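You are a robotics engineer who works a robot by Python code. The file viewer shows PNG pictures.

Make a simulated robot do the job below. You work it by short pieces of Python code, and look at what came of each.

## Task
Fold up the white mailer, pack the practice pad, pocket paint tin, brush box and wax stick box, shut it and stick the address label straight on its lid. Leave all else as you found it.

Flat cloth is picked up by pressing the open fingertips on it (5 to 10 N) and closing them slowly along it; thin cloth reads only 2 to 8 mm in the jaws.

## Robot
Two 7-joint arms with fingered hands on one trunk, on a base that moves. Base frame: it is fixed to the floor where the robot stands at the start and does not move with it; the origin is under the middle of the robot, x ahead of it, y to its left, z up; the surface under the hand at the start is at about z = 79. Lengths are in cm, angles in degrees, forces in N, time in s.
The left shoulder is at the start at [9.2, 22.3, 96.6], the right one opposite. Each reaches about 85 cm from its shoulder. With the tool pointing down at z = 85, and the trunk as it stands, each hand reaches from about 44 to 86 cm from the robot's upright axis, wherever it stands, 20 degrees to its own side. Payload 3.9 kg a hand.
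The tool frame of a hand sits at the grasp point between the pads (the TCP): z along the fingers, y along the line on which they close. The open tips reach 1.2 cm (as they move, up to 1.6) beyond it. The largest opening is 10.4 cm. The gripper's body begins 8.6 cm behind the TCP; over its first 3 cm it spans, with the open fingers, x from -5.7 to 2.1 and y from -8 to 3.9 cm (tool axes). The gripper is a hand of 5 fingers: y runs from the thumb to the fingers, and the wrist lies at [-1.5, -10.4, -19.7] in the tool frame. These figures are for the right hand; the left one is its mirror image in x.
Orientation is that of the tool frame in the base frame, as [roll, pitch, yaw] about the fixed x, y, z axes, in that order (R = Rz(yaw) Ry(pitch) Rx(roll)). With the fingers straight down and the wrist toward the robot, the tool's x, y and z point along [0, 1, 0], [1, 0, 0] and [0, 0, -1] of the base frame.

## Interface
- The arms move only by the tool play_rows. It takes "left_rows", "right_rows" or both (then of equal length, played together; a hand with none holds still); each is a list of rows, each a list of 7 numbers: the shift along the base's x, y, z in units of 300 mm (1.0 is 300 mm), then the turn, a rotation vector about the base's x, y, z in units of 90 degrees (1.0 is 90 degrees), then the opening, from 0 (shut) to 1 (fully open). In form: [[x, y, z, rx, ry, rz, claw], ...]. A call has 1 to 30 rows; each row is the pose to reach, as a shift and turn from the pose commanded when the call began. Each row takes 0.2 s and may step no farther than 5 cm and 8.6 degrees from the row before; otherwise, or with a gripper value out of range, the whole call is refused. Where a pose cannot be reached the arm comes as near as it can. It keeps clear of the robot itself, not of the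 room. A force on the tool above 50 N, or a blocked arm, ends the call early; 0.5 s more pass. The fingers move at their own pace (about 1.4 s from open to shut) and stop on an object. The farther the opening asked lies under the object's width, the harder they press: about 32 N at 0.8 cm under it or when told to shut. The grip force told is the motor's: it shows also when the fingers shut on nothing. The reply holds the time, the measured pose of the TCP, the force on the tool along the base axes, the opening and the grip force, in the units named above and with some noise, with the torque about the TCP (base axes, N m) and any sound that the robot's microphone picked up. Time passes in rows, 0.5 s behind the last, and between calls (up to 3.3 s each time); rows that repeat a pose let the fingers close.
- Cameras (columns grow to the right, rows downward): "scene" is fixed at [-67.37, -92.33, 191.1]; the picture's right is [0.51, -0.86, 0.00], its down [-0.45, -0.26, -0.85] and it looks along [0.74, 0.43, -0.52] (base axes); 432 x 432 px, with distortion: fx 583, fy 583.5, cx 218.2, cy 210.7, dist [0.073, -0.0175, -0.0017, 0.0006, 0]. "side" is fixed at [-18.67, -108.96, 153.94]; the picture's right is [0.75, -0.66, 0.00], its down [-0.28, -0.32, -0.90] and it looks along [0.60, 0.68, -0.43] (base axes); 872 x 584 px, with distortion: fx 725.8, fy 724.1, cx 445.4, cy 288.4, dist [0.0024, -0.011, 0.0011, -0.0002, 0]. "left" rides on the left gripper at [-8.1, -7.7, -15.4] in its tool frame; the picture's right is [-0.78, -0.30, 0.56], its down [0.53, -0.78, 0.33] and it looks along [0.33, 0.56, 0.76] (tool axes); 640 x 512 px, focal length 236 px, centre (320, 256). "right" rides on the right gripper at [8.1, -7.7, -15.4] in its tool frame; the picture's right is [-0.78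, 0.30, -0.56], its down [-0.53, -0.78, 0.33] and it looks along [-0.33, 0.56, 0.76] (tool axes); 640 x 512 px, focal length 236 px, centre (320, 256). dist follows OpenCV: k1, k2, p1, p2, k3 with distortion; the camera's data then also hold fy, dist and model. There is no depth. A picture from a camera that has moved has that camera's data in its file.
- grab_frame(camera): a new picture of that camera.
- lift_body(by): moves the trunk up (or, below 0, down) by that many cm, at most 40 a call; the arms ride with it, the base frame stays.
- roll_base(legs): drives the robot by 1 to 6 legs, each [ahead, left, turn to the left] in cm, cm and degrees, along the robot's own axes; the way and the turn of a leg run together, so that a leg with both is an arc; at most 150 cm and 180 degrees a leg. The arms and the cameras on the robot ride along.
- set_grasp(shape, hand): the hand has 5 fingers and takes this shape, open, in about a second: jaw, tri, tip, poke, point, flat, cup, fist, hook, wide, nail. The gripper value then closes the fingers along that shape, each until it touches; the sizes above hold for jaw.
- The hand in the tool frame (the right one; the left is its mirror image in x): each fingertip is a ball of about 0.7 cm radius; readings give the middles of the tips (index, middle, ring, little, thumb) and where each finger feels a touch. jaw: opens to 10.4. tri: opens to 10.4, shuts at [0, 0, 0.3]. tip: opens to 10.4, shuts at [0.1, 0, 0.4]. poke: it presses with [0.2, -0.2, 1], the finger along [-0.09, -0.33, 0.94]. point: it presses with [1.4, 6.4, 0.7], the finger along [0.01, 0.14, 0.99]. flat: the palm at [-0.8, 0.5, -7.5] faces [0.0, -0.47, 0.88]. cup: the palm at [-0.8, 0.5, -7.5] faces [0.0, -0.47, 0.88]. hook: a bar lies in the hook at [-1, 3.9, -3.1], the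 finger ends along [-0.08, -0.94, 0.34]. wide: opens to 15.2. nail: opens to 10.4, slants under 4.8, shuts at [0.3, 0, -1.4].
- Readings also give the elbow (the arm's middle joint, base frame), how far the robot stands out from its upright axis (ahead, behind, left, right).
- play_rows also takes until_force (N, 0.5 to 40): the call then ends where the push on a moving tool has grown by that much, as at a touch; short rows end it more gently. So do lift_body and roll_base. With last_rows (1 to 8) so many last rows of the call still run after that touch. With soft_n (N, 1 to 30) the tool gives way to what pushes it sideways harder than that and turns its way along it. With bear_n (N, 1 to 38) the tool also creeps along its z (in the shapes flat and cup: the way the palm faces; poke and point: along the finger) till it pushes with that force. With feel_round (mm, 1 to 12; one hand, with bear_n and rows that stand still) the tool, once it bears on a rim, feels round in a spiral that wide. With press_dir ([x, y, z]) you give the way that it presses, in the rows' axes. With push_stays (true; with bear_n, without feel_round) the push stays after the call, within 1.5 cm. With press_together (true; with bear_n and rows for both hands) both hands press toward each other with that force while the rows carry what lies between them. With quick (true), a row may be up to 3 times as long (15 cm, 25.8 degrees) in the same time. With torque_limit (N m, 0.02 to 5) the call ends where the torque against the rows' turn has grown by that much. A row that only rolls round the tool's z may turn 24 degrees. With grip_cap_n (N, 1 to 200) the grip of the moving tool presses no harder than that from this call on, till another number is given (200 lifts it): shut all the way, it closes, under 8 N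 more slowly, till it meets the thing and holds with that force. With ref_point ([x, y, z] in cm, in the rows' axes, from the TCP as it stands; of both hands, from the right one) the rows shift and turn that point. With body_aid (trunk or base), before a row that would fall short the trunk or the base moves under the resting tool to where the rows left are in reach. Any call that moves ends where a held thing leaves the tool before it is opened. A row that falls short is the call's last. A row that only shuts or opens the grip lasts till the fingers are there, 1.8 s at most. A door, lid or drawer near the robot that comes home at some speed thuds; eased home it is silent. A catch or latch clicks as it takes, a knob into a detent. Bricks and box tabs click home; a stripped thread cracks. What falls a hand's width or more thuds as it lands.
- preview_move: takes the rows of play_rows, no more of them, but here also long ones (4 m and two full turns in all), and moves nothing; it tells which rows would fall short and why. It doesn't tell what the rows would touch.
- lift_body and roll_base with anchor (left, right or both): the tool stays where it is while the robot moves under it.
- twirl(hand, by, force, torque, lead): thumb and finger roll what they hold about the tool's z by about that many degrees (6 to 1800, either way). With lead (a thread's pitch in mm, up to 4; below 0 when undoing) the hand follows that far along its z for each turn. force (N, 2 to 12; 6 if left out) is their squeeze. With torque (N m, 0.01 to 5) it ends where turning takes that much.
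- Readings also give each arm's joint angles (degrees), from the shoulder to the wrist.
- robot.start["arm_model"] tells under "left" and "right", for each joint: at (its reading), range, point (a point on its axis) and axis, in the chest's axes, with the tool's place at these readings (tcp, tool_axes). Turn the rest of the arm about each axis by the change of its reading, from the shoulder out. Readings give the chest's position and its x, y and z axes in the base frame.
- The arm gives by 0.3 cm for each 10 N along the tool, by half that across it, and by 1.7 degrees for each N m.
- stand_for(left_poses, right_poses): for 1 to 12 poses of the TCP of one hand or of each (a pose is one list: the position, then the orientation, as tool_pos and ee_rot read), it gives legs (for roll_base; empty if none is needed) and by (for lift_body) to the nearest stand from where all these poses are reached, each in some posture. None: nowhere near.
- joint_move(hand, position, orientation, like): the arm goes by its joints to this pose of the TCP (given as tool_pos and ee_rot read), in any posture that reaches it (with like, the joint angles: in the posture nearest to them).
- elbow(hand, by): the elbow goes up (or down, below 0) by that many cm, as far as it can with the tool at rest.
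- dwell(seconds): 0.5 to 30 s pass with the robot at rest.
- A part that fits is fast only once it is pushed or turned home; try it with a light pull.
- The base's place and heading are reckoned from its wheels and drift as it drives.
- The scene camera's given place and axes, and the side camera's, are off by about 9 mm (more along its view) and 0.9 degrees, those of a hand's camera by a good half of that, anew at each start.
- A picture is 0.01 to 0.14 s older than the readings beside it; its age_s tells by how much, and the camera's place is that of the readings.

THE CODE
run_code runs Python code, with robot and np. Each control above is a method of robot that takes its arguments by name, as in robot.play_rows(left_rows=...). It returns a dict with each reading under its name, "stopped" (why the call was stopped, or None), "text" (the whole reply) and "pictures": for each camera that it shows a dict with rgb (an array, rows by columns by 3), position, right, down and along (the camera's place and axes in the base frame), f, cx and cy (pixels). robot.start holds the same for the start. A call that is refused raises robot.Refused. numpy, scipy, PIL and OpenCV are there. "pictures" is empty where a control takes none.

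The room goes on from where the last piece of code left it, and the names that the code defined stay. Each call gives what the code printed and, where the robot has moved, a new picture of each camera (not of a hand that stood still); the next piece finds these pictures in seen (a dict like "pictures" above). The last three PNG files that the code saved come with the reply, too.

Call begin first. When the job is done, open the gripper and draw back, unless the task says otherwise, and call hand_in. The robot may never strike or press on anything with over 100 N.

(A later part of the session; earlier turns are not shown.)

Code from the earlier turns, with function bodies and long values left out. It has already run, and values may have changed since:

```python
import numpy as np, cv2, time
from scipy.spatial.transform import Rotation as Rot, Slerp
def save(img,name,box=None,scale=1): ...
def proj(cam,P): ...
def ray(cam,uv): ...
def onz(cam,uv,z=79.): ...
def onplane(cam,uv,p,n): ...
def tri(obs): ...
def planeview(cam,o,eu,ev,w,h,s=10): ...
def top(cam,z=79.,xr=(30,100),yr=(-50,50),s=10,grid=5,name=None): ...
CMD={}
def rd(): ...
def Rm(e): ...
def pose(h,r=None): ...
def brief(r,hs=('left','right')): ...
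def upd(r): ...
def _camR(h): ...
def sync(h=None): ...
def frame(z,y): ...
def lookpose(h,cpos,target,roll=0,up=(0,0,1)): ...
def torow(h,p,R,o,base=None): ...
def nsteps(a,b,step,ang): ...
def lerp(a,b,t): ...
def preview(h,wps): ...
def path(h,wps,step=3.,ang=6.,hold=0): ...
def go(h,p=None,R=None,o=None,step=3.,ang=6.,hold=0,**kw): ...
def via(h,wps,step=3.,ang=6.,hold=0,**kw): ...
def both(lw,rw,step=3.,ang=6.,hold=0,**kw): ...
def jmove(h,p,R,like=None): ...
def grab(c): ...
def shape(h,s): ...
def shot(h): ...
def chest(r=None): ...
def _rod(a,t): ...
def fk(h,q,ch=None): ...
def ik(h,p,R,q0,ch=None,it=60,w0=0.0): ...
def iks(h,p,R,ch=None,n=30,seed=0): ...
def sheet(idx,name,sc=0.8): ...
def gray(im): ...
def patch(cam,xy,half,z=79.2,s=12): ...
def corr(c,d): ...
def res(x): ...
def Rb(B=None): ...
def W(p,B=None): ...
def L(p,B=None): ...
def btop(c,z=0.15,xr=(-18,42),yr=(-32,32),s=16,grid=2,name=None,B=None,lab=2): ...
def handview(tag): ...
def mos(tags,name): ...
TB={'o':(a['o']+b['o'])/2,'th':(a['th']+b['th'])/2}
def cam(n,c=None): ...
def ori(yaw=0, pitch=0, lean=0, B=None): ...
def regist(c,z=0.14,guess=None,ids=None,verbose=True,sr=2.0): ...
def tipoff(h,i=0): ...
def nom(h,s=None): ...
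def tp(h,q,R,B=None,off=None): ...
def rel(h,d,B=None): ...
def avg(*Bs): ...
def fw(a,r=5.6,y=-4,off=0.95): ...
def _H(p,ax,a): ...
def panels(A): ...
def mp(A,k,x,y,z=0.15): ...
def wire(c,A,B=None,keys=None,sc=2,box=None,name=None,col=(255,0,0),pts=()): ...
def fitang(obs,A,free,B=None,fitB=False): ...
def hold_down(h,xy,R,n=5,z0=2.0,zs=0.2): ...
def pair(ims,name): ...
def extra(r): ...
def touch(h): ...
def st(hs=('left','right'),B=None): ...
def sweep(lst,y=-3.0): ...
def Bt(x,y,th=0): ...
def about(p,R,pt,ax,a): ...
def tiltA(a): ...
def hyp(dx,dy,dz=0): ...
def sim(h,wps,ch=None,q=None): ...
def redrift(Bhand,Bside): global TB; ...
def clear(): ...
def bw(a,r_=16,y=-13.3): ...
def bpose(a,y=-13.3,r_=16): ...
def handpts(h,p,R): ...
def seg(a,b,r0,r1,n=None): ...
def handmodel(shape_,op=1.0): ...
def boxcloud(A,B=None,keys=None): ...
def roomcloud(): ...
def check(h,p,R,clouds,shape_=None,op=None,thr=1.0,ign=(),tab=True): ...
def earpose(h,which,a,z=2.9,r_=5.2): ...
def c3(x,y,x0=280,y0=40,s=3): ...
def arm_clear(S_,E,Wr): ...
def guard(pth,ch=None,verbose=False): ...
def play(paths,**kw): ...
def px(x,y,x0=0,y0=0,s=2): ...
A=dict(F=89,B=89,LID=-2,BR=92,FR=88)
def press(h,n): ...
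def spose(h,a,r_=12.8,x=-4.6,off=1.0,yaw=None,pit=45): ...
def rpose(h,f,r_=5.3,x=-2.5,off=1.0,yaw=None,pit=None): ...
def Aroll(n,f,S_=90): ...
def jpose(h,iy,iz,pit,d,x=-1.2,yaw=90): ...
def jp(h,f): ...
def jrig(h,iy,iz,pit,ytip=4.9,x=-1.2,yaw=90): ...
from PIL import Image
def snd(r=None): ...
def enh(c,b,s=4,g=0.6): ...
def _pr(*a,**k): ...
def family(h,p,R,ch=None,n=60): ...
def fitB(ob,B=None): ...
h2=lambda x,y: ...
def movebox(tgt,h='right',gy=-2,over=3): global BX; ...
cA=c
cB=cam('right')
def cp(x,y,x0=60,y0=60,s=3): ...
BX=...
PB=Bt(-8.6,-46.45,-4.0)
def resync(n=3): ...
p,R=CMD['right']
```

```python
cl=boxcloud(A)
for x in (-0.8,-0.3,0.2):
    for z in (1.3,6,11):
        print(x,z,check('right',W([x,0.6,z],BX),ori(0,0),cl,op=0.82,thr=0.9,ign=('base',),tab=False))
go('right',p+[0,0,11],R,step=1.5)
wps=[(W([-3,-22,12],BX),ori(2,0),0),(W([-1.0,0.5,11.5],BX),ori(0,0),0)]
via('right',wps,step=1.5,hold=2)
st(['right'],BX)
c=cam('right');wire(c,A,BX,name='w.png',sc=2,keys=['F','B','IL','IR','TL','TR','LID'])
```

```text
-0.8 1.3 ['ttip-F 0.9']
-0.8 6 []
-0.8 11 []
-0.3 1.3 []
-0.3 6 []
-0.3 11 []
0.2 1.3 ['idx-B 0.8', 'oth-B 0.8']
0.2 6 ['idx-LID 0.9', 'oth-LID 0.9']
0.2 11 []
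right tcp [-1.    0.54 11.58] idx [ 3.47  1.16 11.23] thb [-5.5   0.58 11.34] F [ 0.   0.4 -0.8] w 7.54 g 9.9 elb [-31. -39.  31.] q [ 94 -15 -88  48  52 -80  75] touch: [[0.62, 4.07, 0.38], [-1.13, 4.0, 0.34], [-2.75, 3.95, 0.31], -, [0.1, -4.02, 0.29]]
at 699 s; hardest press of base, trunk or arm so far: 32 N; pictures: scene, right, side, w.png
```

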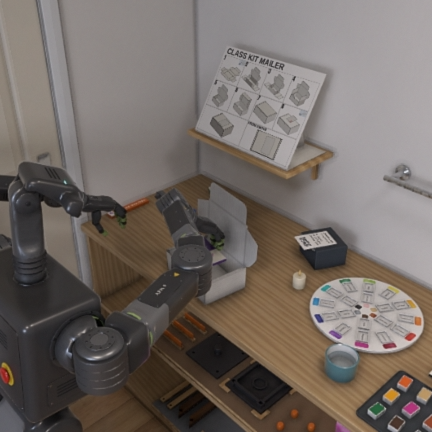

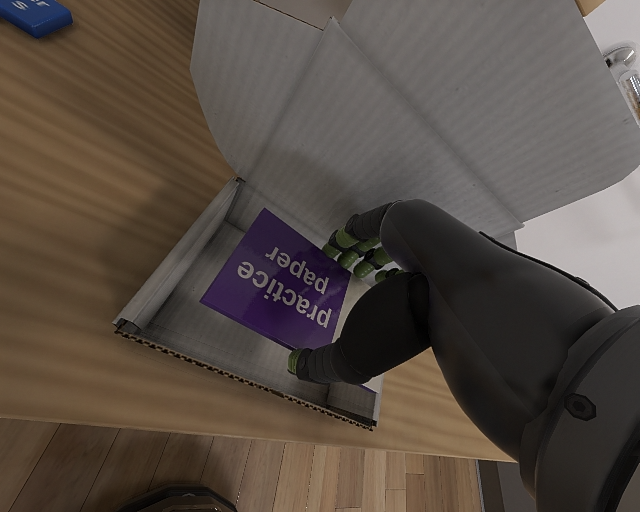

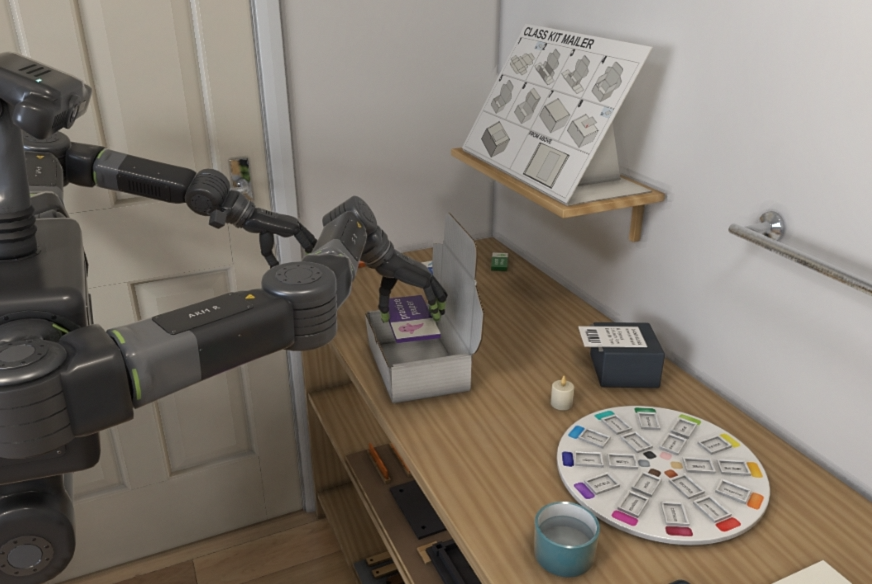

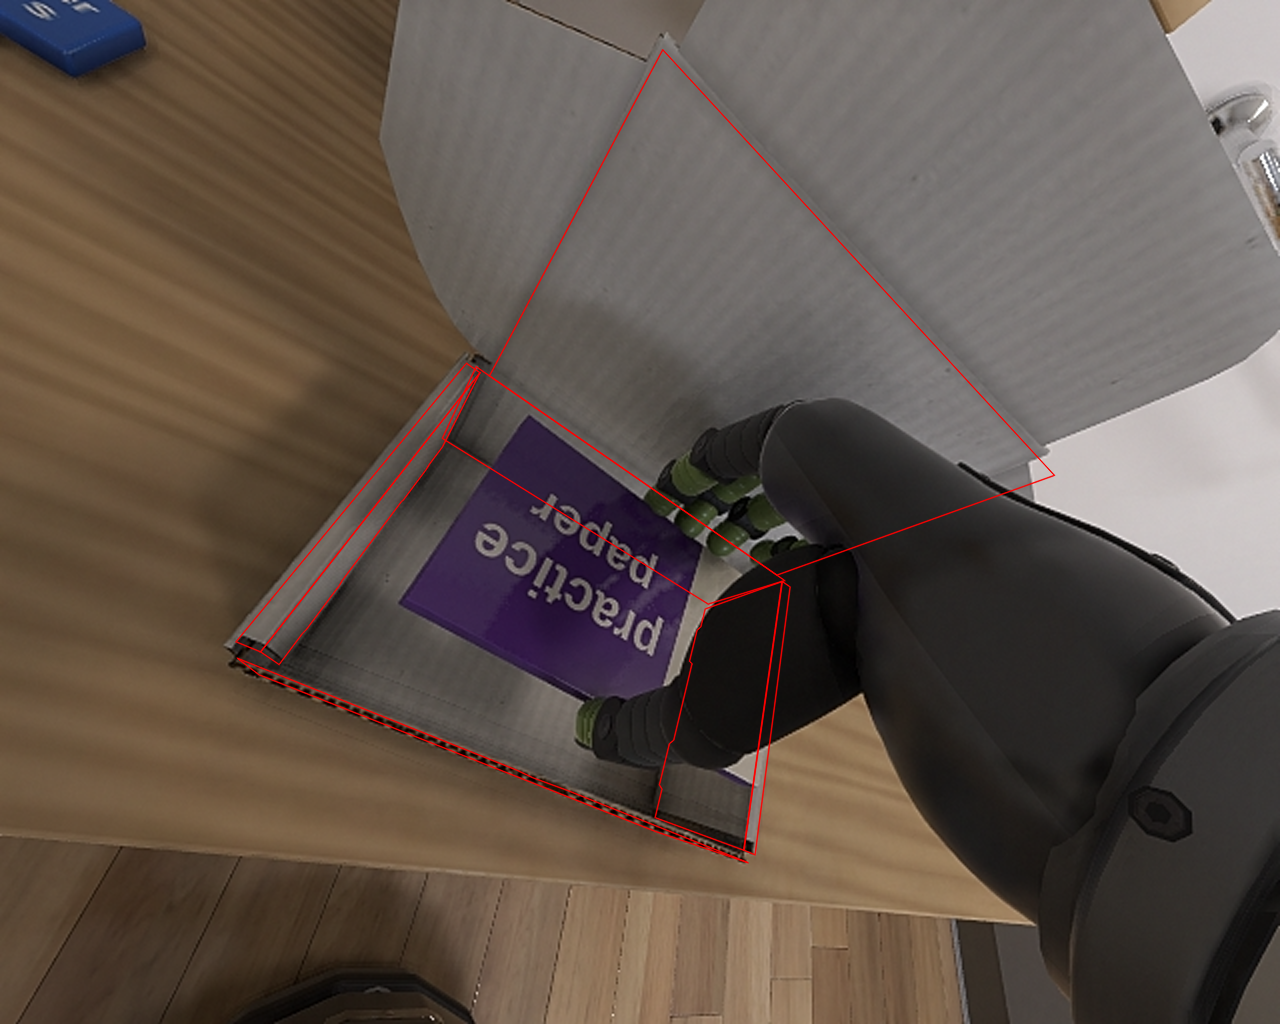

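```python
R=ori(0,0)
go('right',W([0.2,0.6,10.5],BX),R,step=1)
go('right',W([0.2,0.6,2.3],BX),R,step=0.8,hold=1);st(['right'],BX)
go('right',W([0.2,0.6,0.9],BX),R,step=0.15,until_force=2.5);st(['right'],BX)
p,R=CMD['right']
go('right',p+[0,0,0.1],R,o=0.86,hold=4);st(['right'],BX)
go('right',W([0.1,0.6,13],BX),R,step=1.2);st(['right'],BX)
go('right',W([-6,-3,15],BX),R,step=2);
c=cam('right');wire(c,A,BX,name='w.png',sc=2,keys=['F','B','IL','IR','TL','TR','LID'])
```

```text
right tcp [0.2  0.52 2.33] idx [4.65 1.03 2.01] thb [-4.31  0.51  2.08] F [-0.3  0.4 -0.6] w 7.48 g 10.1 elb [-32. -37.  26.] q [ 86 -18 -93  39  48 -70  76] touch: [[0.59, 3.99, 0.36], [-1.0, 3.98, 0.34], [-2.76, 3.99, 0.36], -, [0.04, -3.93, 0.28]]
right tcp [0.26 0.55 1.47] idx [4.7  1.19 1.08] thb [-4.17  0.59  1.06] F [0.5 0.6 0.1] w 7.51 g 9.7 elb [-32. -37.  26.] q [ 85 -18 -93  38  47 -69  75] touch: [[0.64, 4.01, 0.48], [-0.92, 4.0, 0.42], [-2.77, 3.9, 0.24], -, [0.09, -3.98, 0.29]]
STOPPED: stopped in row 9 (right hand): the force on the tool changed by as much as was asked; the commanded pose now l
right tcp [0.28 0.57 1.58] idx [5.36 1.18 1.26] thb [-5.    0.64  1.32] F [-0.3  0.1  0.1] w 8.8 g 0.1 elb [-32. -37.  26.] q [ 85 -18 -93  38  47 -69  75] 
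right tcp [ 0.04  0.76 12.94] idx [ 5.18  1.4  12.58] thb [-5.24  0.83 12.68] F [-0.9 -0.3  0.7] w 8.87 g 0.1 elb [-31. -37.  32.] q [ 96 -16 -86  44  53 -79  72]
at 710 s; hardest press of base, trunk or arm so far: 32 N; pictures: scene, right, side, w.png
```

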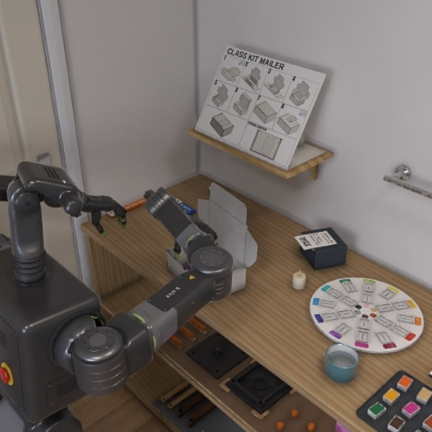

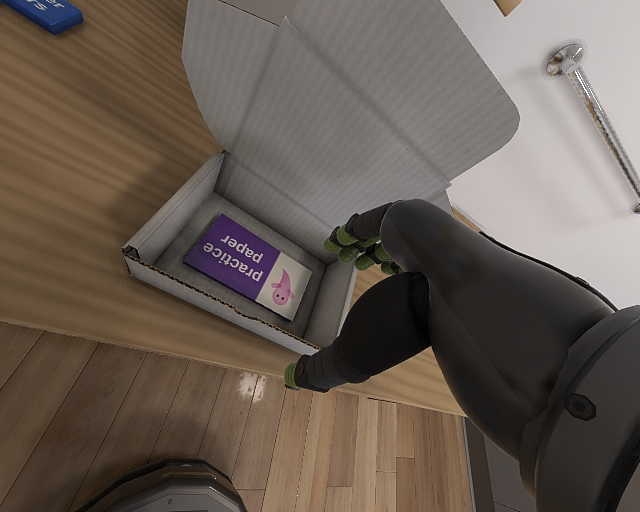

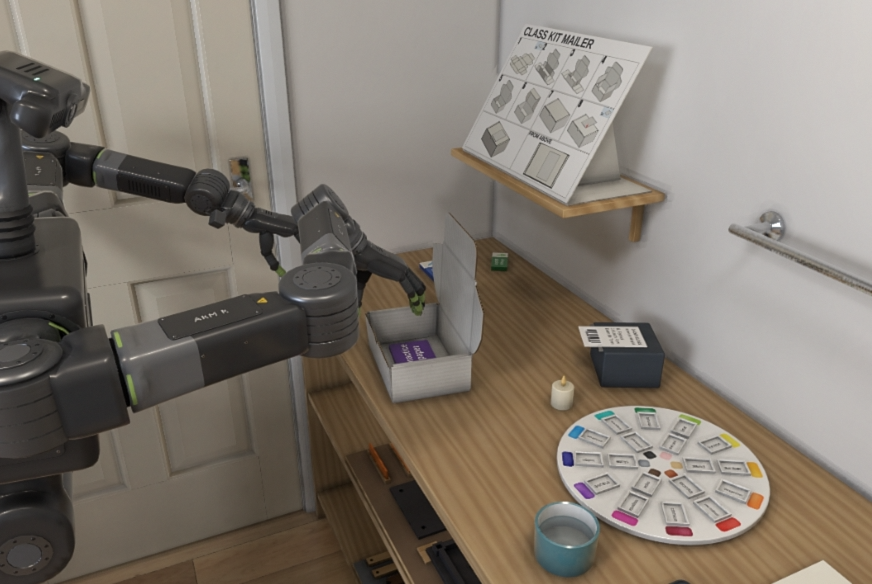

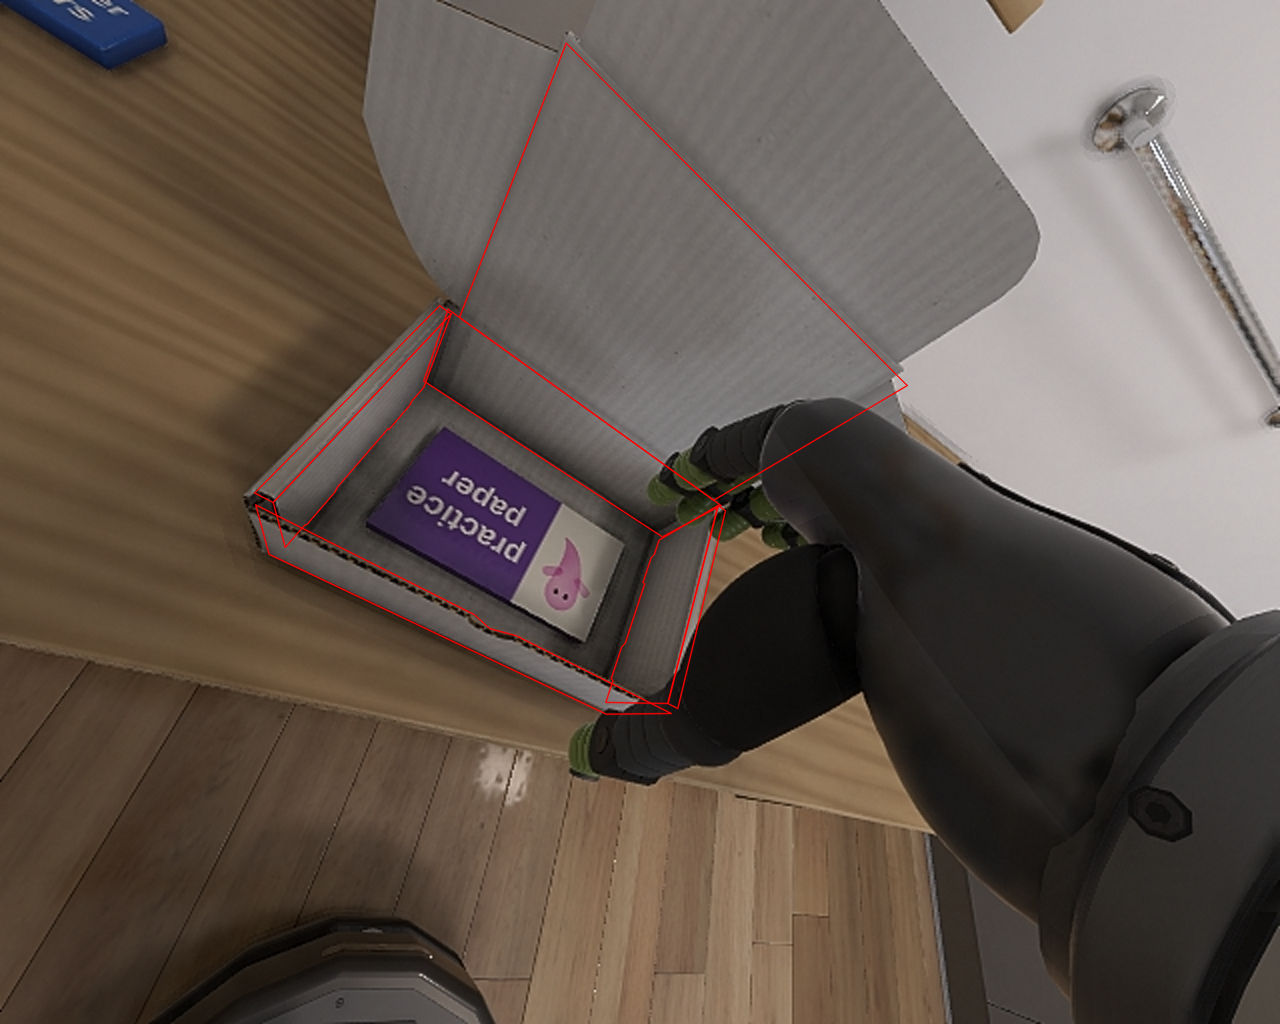

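```python
def rpos():
    x,y,hd=rd()['robot x, y, heading'];return L([x,y,79],TB)[:2],hd-TB['th']
print(rpos())
pk=(W([-22,-58,16],TB),ori(0,25,B=TB))
sim('right',[(W([-18,-35,16],TB),ori(0,10,B=TB)),pk])
via('right',[(W([-18,-35,16],TB),ori(0,10,B=TB),0.5),(*pk,0.5)],step=3)
r=robot.elbow(hand='left',by=-22);upd(r);st(['left','right'],TB);clear()
print(rd()['stands out'])
for rx,ry in [(-50,-12),(-48,-8)]:
    ch=hyp(rx-rpos()[0][0],ry-rpos()[0][1]);print(rx,ry)
    for nm,pp,R in [('tin',[17.5,24,1.3],ori(0,0,B=TB)),('tin10',[17.5,24,1.3],ori(0,12,B=TB)),('wax',[35,24.5,1.3],ori(30,25,B=TB)),('wax',[35,24.5,1.3],ori(0,35,B=TB)),('br90',[3,38.5,1.3],ori(90,15,B=TB)),('br60',[3,38.5,1.3],ori(60,15,B=TB))]:
        S=iks('left',W(pp,TB),R,ch,n=16);print(nm,[(round(s[0]),s[1].round(0).astype(int).tolist(),L(s[2],TB).round(0).tolist()) for s in S[:2]])
```

```text
(array([-65.76, -26.48]), np.float64(0.023039884625049467))
  right [ 97.  37. -88. 124.  46. -89.  87.] err 0.01 elb [-35. -67.  33.] wr [-32. -36.  34.]
  right [ 91.  91. -92. 140.  28. -53.  73.] err 0.01 elb [-61. -81.  32.] wr [-40. -59.  29.]
left tcp [-20.1   11.84  14.06] idx [-17.63  10.47  14.37] thb [-22.71  12.48  13.13] F [ 0.3  0.3 -0.7] w 4.21 g 0.0 elb [-62.  28.  31.] q [ 109   94 -104  120   75  -39   18] 
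right tcp [-22.25 -57.82  16.07] idx [-19.08 -57.18  17.08] thb [-25.2  -57.79  14.46] F [ 0.4  0.2 -0.6] w 5.2 g 0.1 elb [-61. -82.  31.] q [ 80  91 -78 142  30 -55  72] 
left arm axis to handle 21.1 to door 15.9
[51.7, 40.7, 61.6, 61.8]
-50 -12
tin [(58, [79, 43, -77, 60, 67, -49, 20], [-22.0, 31.0, 24.0]), (52, [62, 35, -38, 60, 45, -63, 9], [-23.0, 28.0, 17.0])]
tin10 [(64, [54, 41, -39, 71, 41, -50, 18], [-26.0, 31.0, 16.0]), (51, [47, 28, -13, 71, 30, -59, 2], [-26.0, 25.0, 11.0])]
wax []
wax []
br90 [(25, [44, 4, 19, 78, -56, -90, 58], [-25.0, 13.0, 7.0]), (17, [49, -6, 34, 78, -70, -79, 52], [-23.0, 8.0, 8.0])]
br60 [(31, [30, 19, 10, 95, -23, -84, 42], [-32.0, 21.0, 4.0]), (28, [34, 5, 24, 95, -34, -76, 28], [-30.0, 14.0, 3.0])]
-48 -8
tin [(61, [75, 45, -73, 70, 58, -54, 30], [-21.0, 36.0, 23.0]), (48, [58, 36, -38, 70, 41, -67, 17], [-22.0, 32.0, 16.0])]
tin10 [(60, [51, 41, -38, 81, 35, -55, 26], [-25.0, 35.0, 14.0]), (49, [43, 26, -13, 80, 25, -64, 8], [-25.0, 28.0, 9.0])]
wax []
wax []
br90 [(21, [40, 0, 16, 86, -59, -94, 57], [-25.0, 15.0, 5.0]), (15, [106, 44, -132, 86, 61, -92, 137], [-20.0, 36.0, 34.0])]
br60 [(26, [26, 18, 6, 102, -24, -89, 45], [-32.0, 25.0, 3.0]), (24, [30, 1, 21, 102, -37, -80, 29], [-30.0, 15.0, 2.0])]
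at 717 s; hardest press of base, trunk or arm so far: 32 N; pictures: scene, right, side
```

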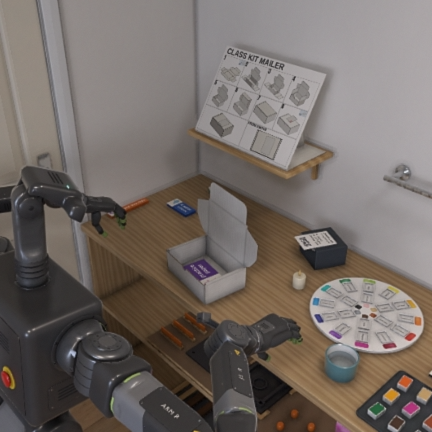

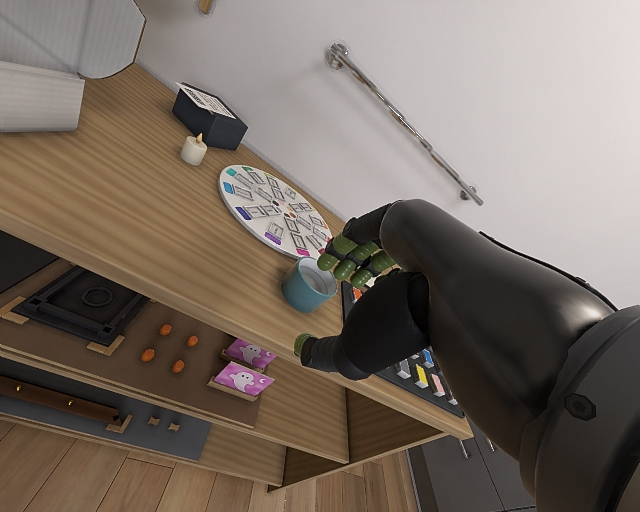

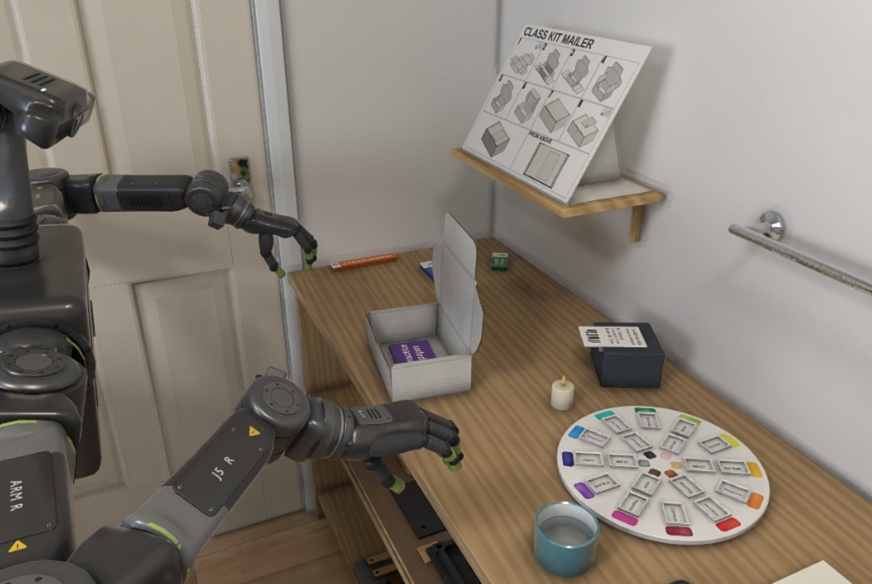

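```python
print(robot.start['stands out'],robot.start['chest position'],robot.start['chest axes'],robot.start['trunk travel left (down, up)'])
for z in (15,20,25,30):
    print(z,[ (L(onz(cA,u,z),TB)[:2]-rpos()[0]).round(1) for u in [(160,472),(195,480),(110,482)]])
q=rd()['left_joint angles'];
P=fk('left',q)
print(type(P),len(P))
qq,e,P=ik('left',*pose('left'),q);print(L(P,TB).round(1), np.linalg.norm(P[3]-P[1]),np.linalg.norm(P[5]-P[3]))
def posl(p,R): return [*map(float,p),*map(float,R.as_euler('xyz',degrees=True))]
for R in (ori(30,25,B=TB),ori(10,30,B=TB),ori(30,10,B=TB)):
    r=robot.stand_for(left_poses=[posl(W([35,24.5,1.3],TB),R)]);print(r['text'])
```

```text
[64.8, 44.4, 46.6, 51.9] [5.66, -0.0, 97.71] [[0.9567, 0.0001, -0.2909], [0.0, 1.0, 0.0002], [0.2909, -0.0002, 0.9567]] [-10.4, 28.7]
15 [array([26.9,  4.9]), array([26.4, -4.9]), array([23.7, 14.9])]
20 [array([27.9,  5.8]), array([27.5, -3.5]), array([24.9, 15.2])]
25 [array([29. ,  6.6]), array([28.6, -2.1]), array([26.2, 15.5])]
30 [array([30.1,  7.5]), array([29.8, -0.7]), array([27.4, 15.9])]
<class 'tuple'> 4
[[-62.3 -11.1  31.2]
 [-62.4  -4.2  31.2]
 [-63.    5.6  31.1]
 [-62.5  28.6  30.7]
 [-52.9  26.2  30.6]
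 [-34.4  17.2  30.4]
 [-30.2  16.1  27. ]] 32.82320465706614 30.29889214330597
legs: [[22.5, 15.0, 0.0]]
by: -20.0
legs: [[22.5, 7.5, 0.0]]
by: -20.0
legs: [[22.5, 15.0, 0.0], [0.0, 0.0, -15.0]]
by: -20.0
at 717 s; hardest press of base, trunk or arm so far: 32 N; pictures: scene, side
```

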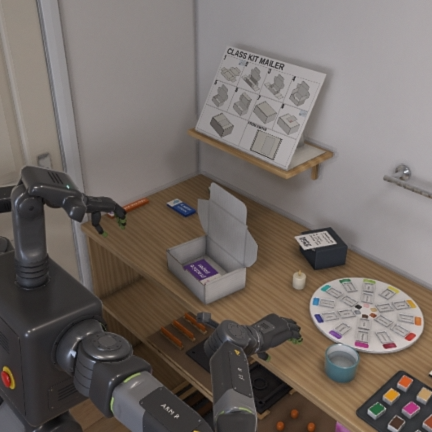

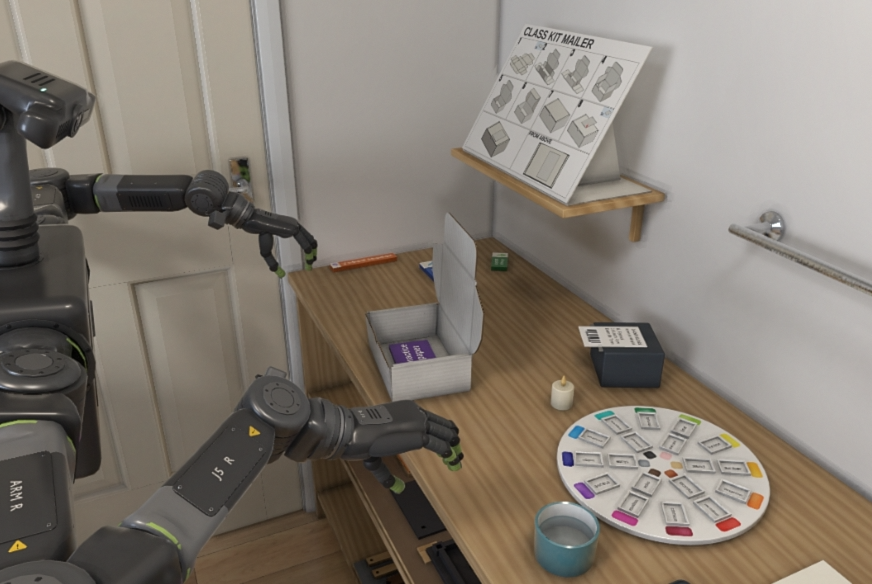

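```python
resync(2)
w=(W([-6,16,13],TB),ori(10,20,B=TB))
sim('left',[w]);go('left',*w,o=1.0,step=2.5);st(['left'],TB)
r=robot.elbow(hand='left',by=-14);upd(r);st(['left'],TB);clear()
c1=cam('left')
w=lookpose('left',W([-10,12,24],TB),W([12,30,0],TB))
print(L(w[0],TB),(Rb(TB).inv()*w[1]).as_matrix().round(2))
```

```text
left resync [-0.11 -0.21 -0.04] [ 0.  -0.1  0.1]
right resync [-0.19  0.2   0.05] [-0.1  0.2  0.1]
  left [ 104.   71. -106.   98.   42.  -41.   63.] err 0.02 elb [-50.  26.  33.] wr [-23.  15.  28.]
left tcp [-6.1  16.2  12.82] idx [-0.53 16.6  14.49] thb [-11.46  15.2   10.59] F [ 1.1  0.3 -0.5] w 9.9 g 0.0 elb [-50.  27.  33.] q [ 101   72 -103   98   42  -42   62] 
left tcp [-6.07 16.22 12.77] idx [-0.51 16.63 14.44] thb [-11.43  15.22  10.54] F [-0.2  0.   0. ] w 9.9 g 0.1 elb [-50.  24.  19.] q [ 44  59 -25  99  38 -60  34] 
left arm axis to handle 18.9 to door 21.0
[-0.64 19.63  9.3 ] [[-0.56  0.53  0.64]
 [ 0.54  0.82 -0.2 ]
 [-0.63  0.24 -0.74]]
at 722 s; hardest press of base, trunk or arm so far: 32 N; pictures: scene, left, side
```

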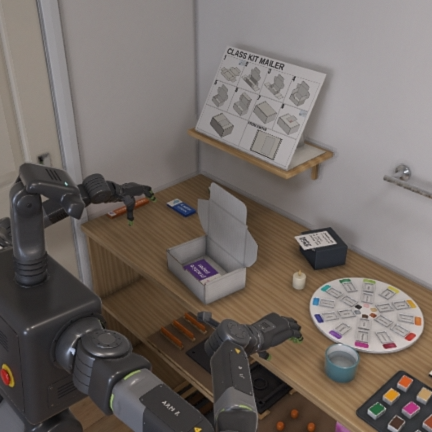

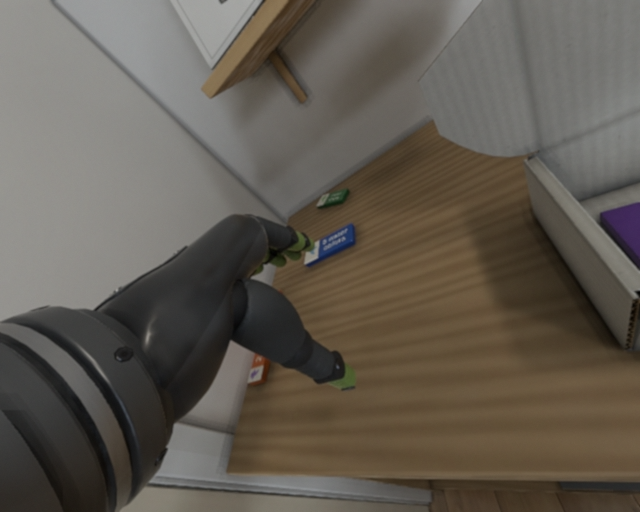

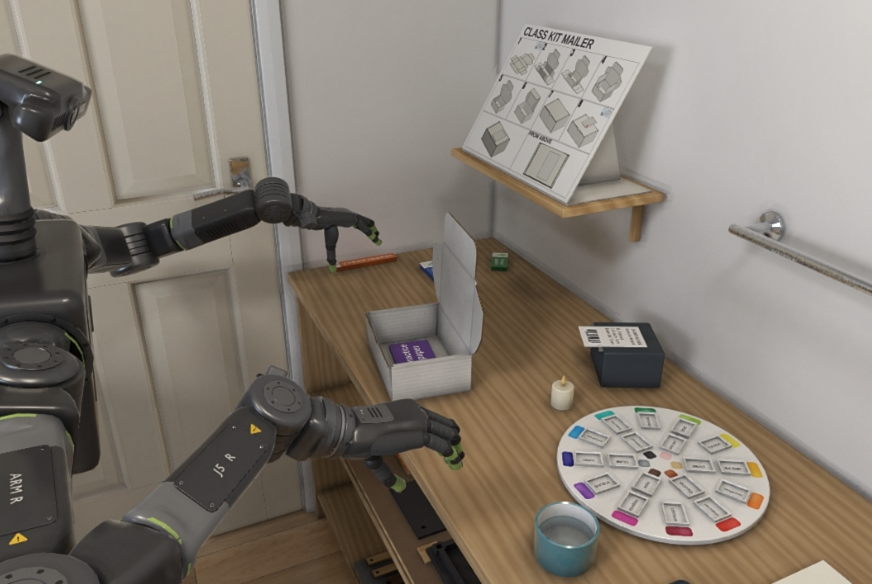

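```python
w=(W([-5,8,13],TB),ori(10,20,B=TB))
go('left',*w,step=2.5);st(['left'],TB)
r=robot.elbow(hand='left',by=-12);upd(r);st(['left'],TB);clear()
print(rd()['stands out'])
```

```text
left tcp [-5.    8.21 12.86] idx [ 0.56  8.62 14.53] thb [-10.36   7.21  10.63] F [0.1 0.6 0.4] w 9.9 g 0.0 elb [-46.  20.  16.] q [ 48  50 -30 103  28 -70  40] 
left tcp [-4.88  8.21 12.94] idx [ 0.69  8.6  14.61] thb [-10.23   7.22  10.71] F [-0.1 -1.  -0.3] w 9.9 g 0.1 elb [-43.   6.   7.] q [ 40  18   4 103  11 -81   7] 
left arm axis to handle 31.5 to door 37.6
[67.9, 40.5, 40.5, 61.9]
at 725 s; hardest press of base, trunk or arm so far: 32 N; pictures: scene, left, side
```

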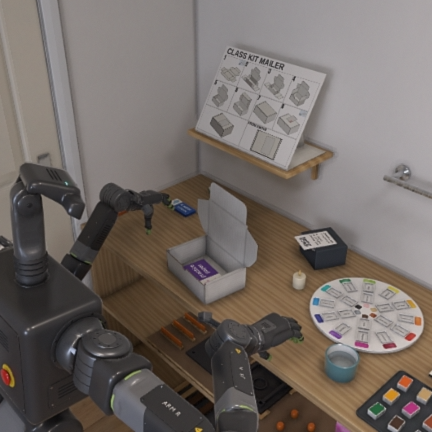

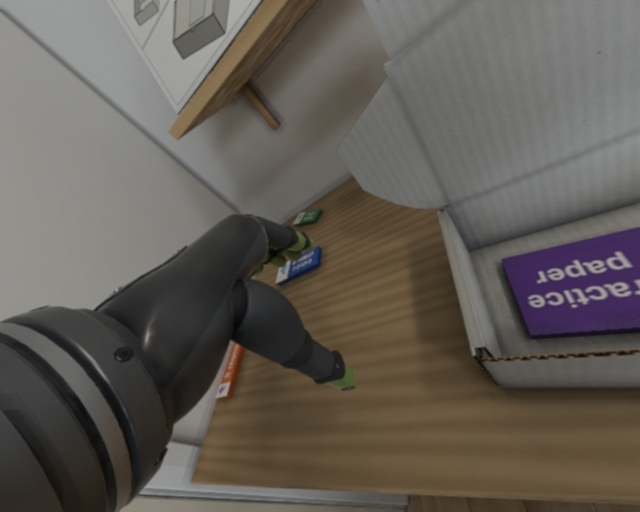

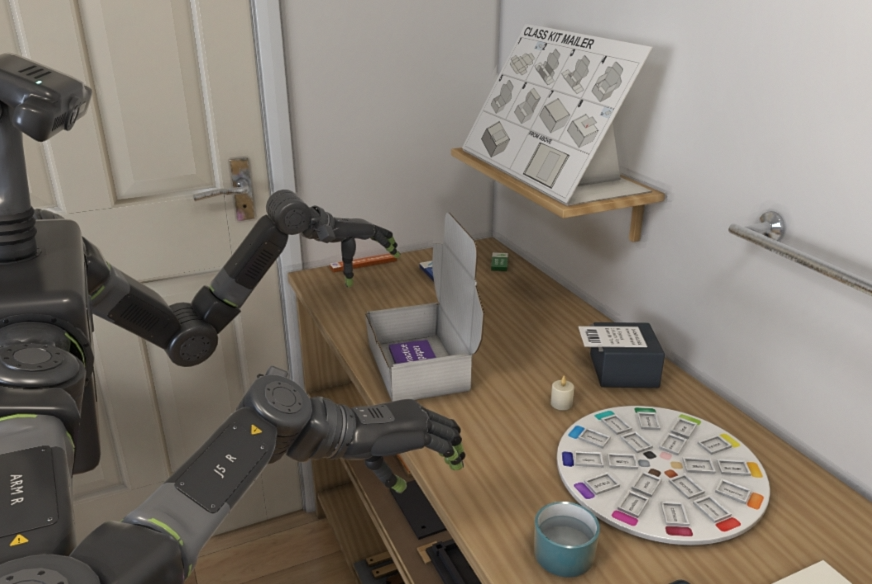

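```python
def roll(legs,**k):
    r=robot.roll_base(legs=legs,**k);upd(r);extra(r);sync();print('rolled',r['stopped'],rpos());return r
roll([[0,14,0],[14,0,0]])
st(['left','right'],TB);clear()
c2=cam('left');save(c2['rgb'],'l.png',(200,120,500,420),3)
cs=cam('side')
```

```text
rolled None (array([-51.98, -12.35]), np.float64(0.12303988462505089))
left tcp [ 9.22 22.24 12.94] idx [14.79 22.64 14.61] thb [ 3.87 21.25 10.71] F [ 0.3  0.2 -0.6] w 9.9 g 0.0 elb [-29.  21.   7.] q [ 40  18   4 103  11 -81   7] 
right tcp [ -8.09 -43.9   15.94] idx [ -4.93 -43.26  16.95] thb [-11.04 -43.87  14.34] F [-0.2 -0.2 -0.4] w 5.2 g 0.1 elb [-47. -67.  31.] q [ 79  91 -78 142  29 -54  72] 
left arm axis to handle 19.1 to door 23.6
at 728 s; hardest press of base, trunk or arm so far: 32 N; pictures: scene, right, left, side, l.png
```

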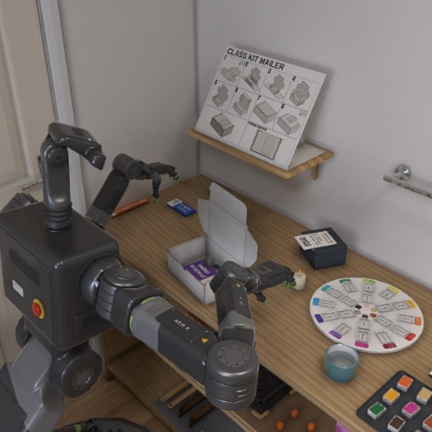

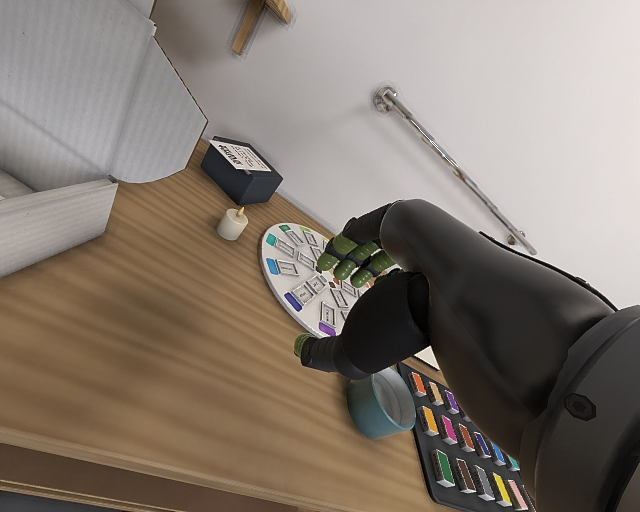

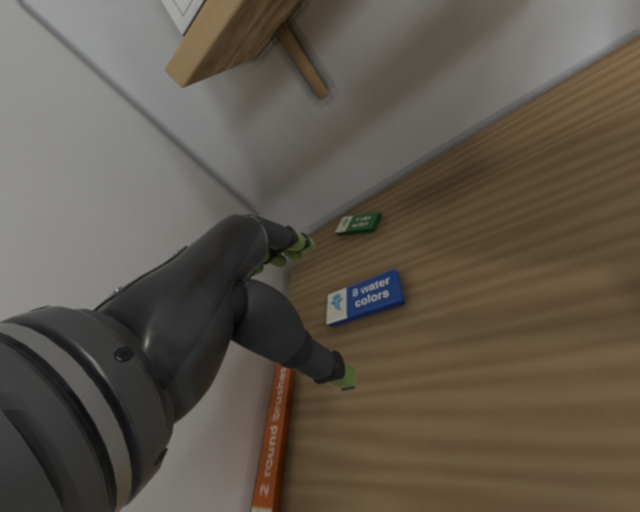

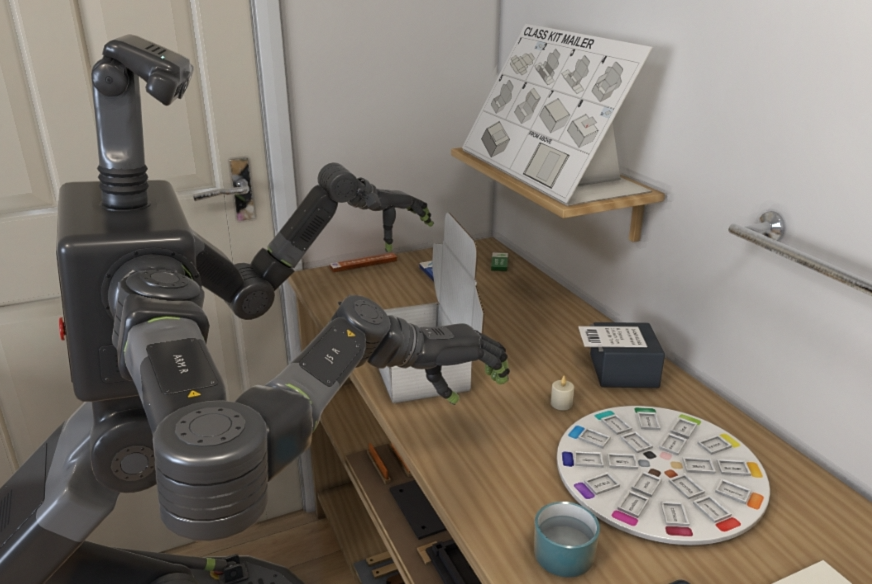

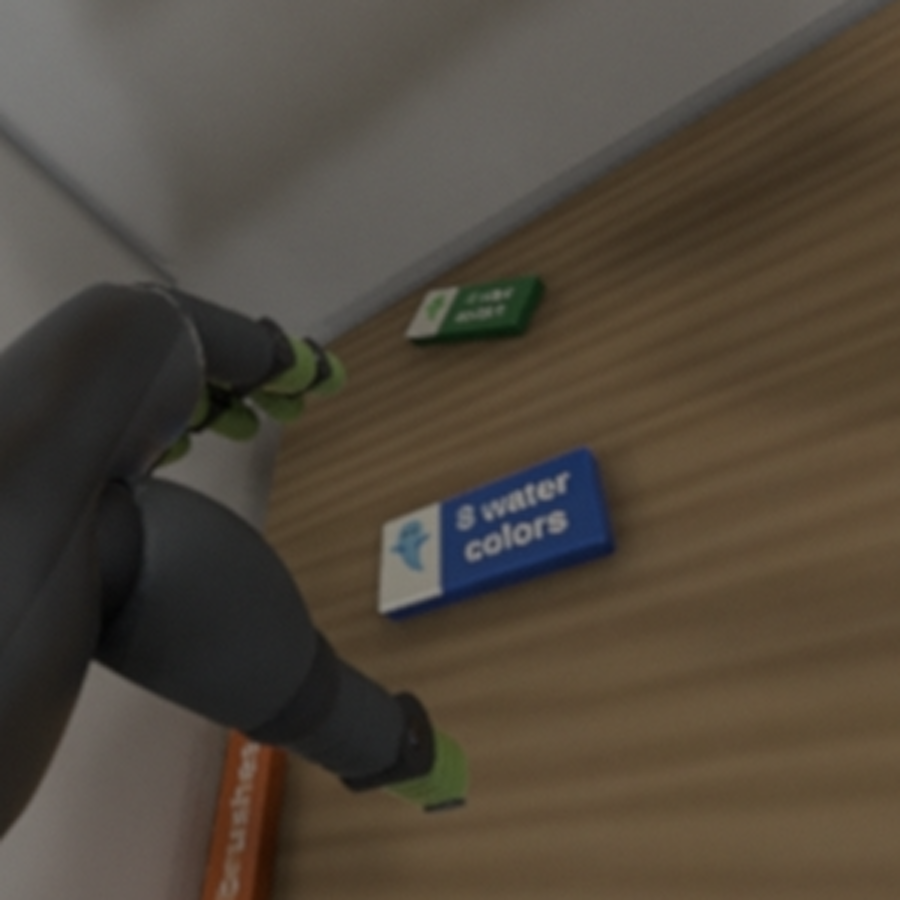

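```python
q3=lambda x,y:cp(x,y,200,120,3)
def thick(c_,top,bot):
    b=onz(c_,bot,79);zs=np.linspace(0.3,3,55)
    d=[np.linalg.norm((onz(c_,top,79+z)-b)[:2]) for z in zs];i=np.argmin(d);return round(zs[i],2),round(d[i],2)
print(thick(c2,q3(378,612),q3(392,618)),thick(c2,q3(608,540),q3(614,553)),thick(c2,q3(516,326),q3(522,336)),thick(c2,q3(537,277),q3(543,289)))
def rect(c_,uvs,z,B=TB):
    P4=np.array([L(onz(c_,u,79+z),B) for u in uvs]);m=P4.mean(0)
    e1=(P4[1]-P4[0]+P4[2]-P4[3])/2;e2=(P4[0]-P4[3]+P4[1]-P4[2])/2
    print(P4[:,:2].round(2).tolist(),'c',m.round(2),'e1',np.linalg.norm(e1).round(2),np.degrees(np.arctan2(e1[1],e1[0])).round(1),'e2',np.linalg.norm(e2).round(2),np.degrees(np.arctan2(e2[1],e2[0])).round(1));return m
rect(c2,[q3(378,612),q3(383,523),q3(588,448),q3(608,540)],1.3)
rect(c2,[q3(405,338),q3(428,291),q3(537,277),q3(516,326)],1.3)
for u in [(273,510),(283,510),(253,510),(275,368),(287,368),(294,372)]: print(u,L(onz(c2,u,79),TB)[:2],L(onz(c2,u,80.5),TB)[:2])
save(cs['rgb'],'s.png',(310,230,530,300),6)
```

```text
(np.float64(1.0), np.float64(0.16)) (np.float64(0.85), np.float64(0.17)) (np.float64(0.8), np.float64(0.09)) (np.float64(0.95), np.float64(0.12))
[[15.1, 30.49], [20.21, 30.37], [19.5, 19.0], [14.64, 19.1]] c [17.36 24.74  1.3 ] e1 4.99 -1.3 e2 11.39 87.1
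[[34.69, 29.03], [38.42, 27.11], [33.36, 19.52], [30.06, 21.31]] c [34.13 24.24  1.3 ] e1 3.98 -27.8 e2 9.06 57.7
(273, 510) [-3.24 37.55] [-3.18 36.  ]
(283, 510) [-3.17 36.13] [-3.11 34.67]
(253, 510) [-3.41 40.63] [-3.33 38.89]
(275, 368) [11.51 41.18] [10.69 39.41]
(287, 368) [10.99 38.5 ] [10.2  36.89]
(294, 372) [10.15 36.94] [ 9.41 35.43]
at 728 s; hardest press of base, trunk or arm so far: 32 N; pictures: s.png
```

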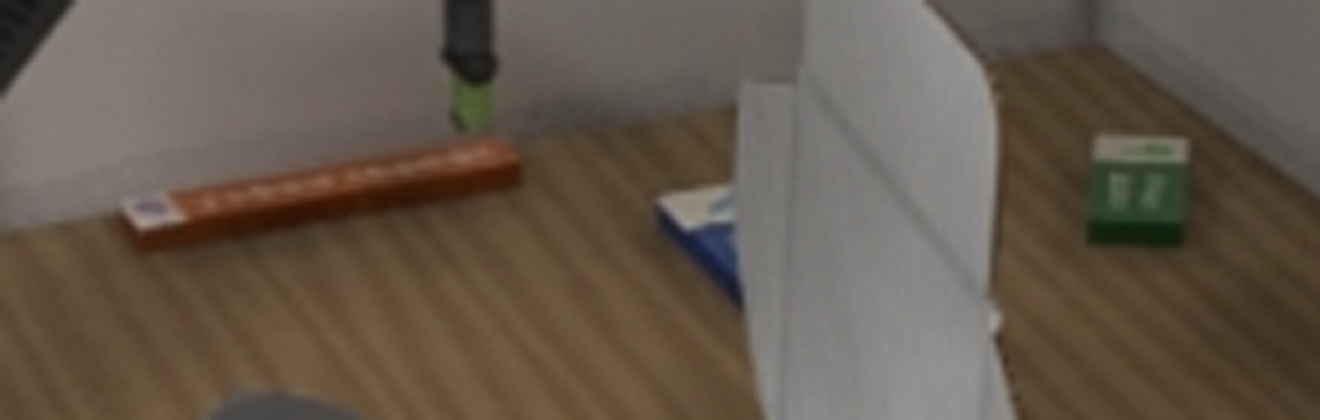

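```python
resync(2)
TN=Bt(17.45,24.8,-2.3)
R=ori(0,2,B=TN)
wps=[(W([-1,-0.6,8],TN),R),(W([0,-0.6,4],TN),R)]
sim('left',wps+[(W([0,-0.6,1.3],TN),R)])
via('left',[(*w,0.75) for w in wps],step=2,hold=2)
st(['left'],TN);clear()
c3=cam('left');save(c3['rgb'],'l.png',(200,150,500,450),3)
from PIL import ImageDraw
def mark(c_,pts,name,box,s=3):
    im=Image.fromarray(c_['rgb']).crop(box).resize(((box[2]-box[0])*s,(box[3]-box[1])*s),Image.BICUBIC);d=ImageDraw.Draw(im)
    for poly in pts:
        uv=[np.asarray(proj(c_,p)).ravel()[:2] for p in poly];uv=[((u-box[0]+0.5)*s-0.5,(v-box[1]+0.5)*s-0.5) for u,v in uv]
        d.line(uv+[uv[0]],fill=(255,0,0),width=1)
    im.save(name)
def rp(B,a,b,z): return [W([sx*a/2,sy*b/2,z],B) for sx,sy in((-1,1),(1,1),(1,-1),(-1,-1))]
mark(c3,[rp(TN,5,11.4,1.1)],'l.png',(200,150,500,450))
```

```text
left resync [-0.   -0.01 -0.  ] [ 0. -0.  0.]
right resync [-0.01 -0.01  0.  ] [-0. -0.  0.]
  left [ 60.  21.  -2.  62.  22. -79. -10.] err 0.02 elb [-22.  21.  15.] wr [ 5. 26. 27.]
  left [ 59.  19.  -2.  56.  22. -72. -12.] err 0.01 elb [-22.  21.  15.] wr [ 6. 26. 23.]
  left [ 58.  19.  -2.  54.  22. -68. -13.] err 0.0 elb [-23.  21.  14.] wr [ 6. 26. 21.]
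left tcp [ 0.03 -0.55  3.96] idx [ 4.69 -1.14  3.71] thb [-4.59 -0.51  3.43] F [-0.1 -0.1 -0.3] w 7.75 g 0.0 elb [-22.  21.  15.] q [ 59  19  -2  57  22 -72 -12] 
left arm axis to handle 18.9 to door 18.2
at 732 s; hardest press of base, trunk or arm so far: 32 N; pictures: scene, left, side, l.png
```

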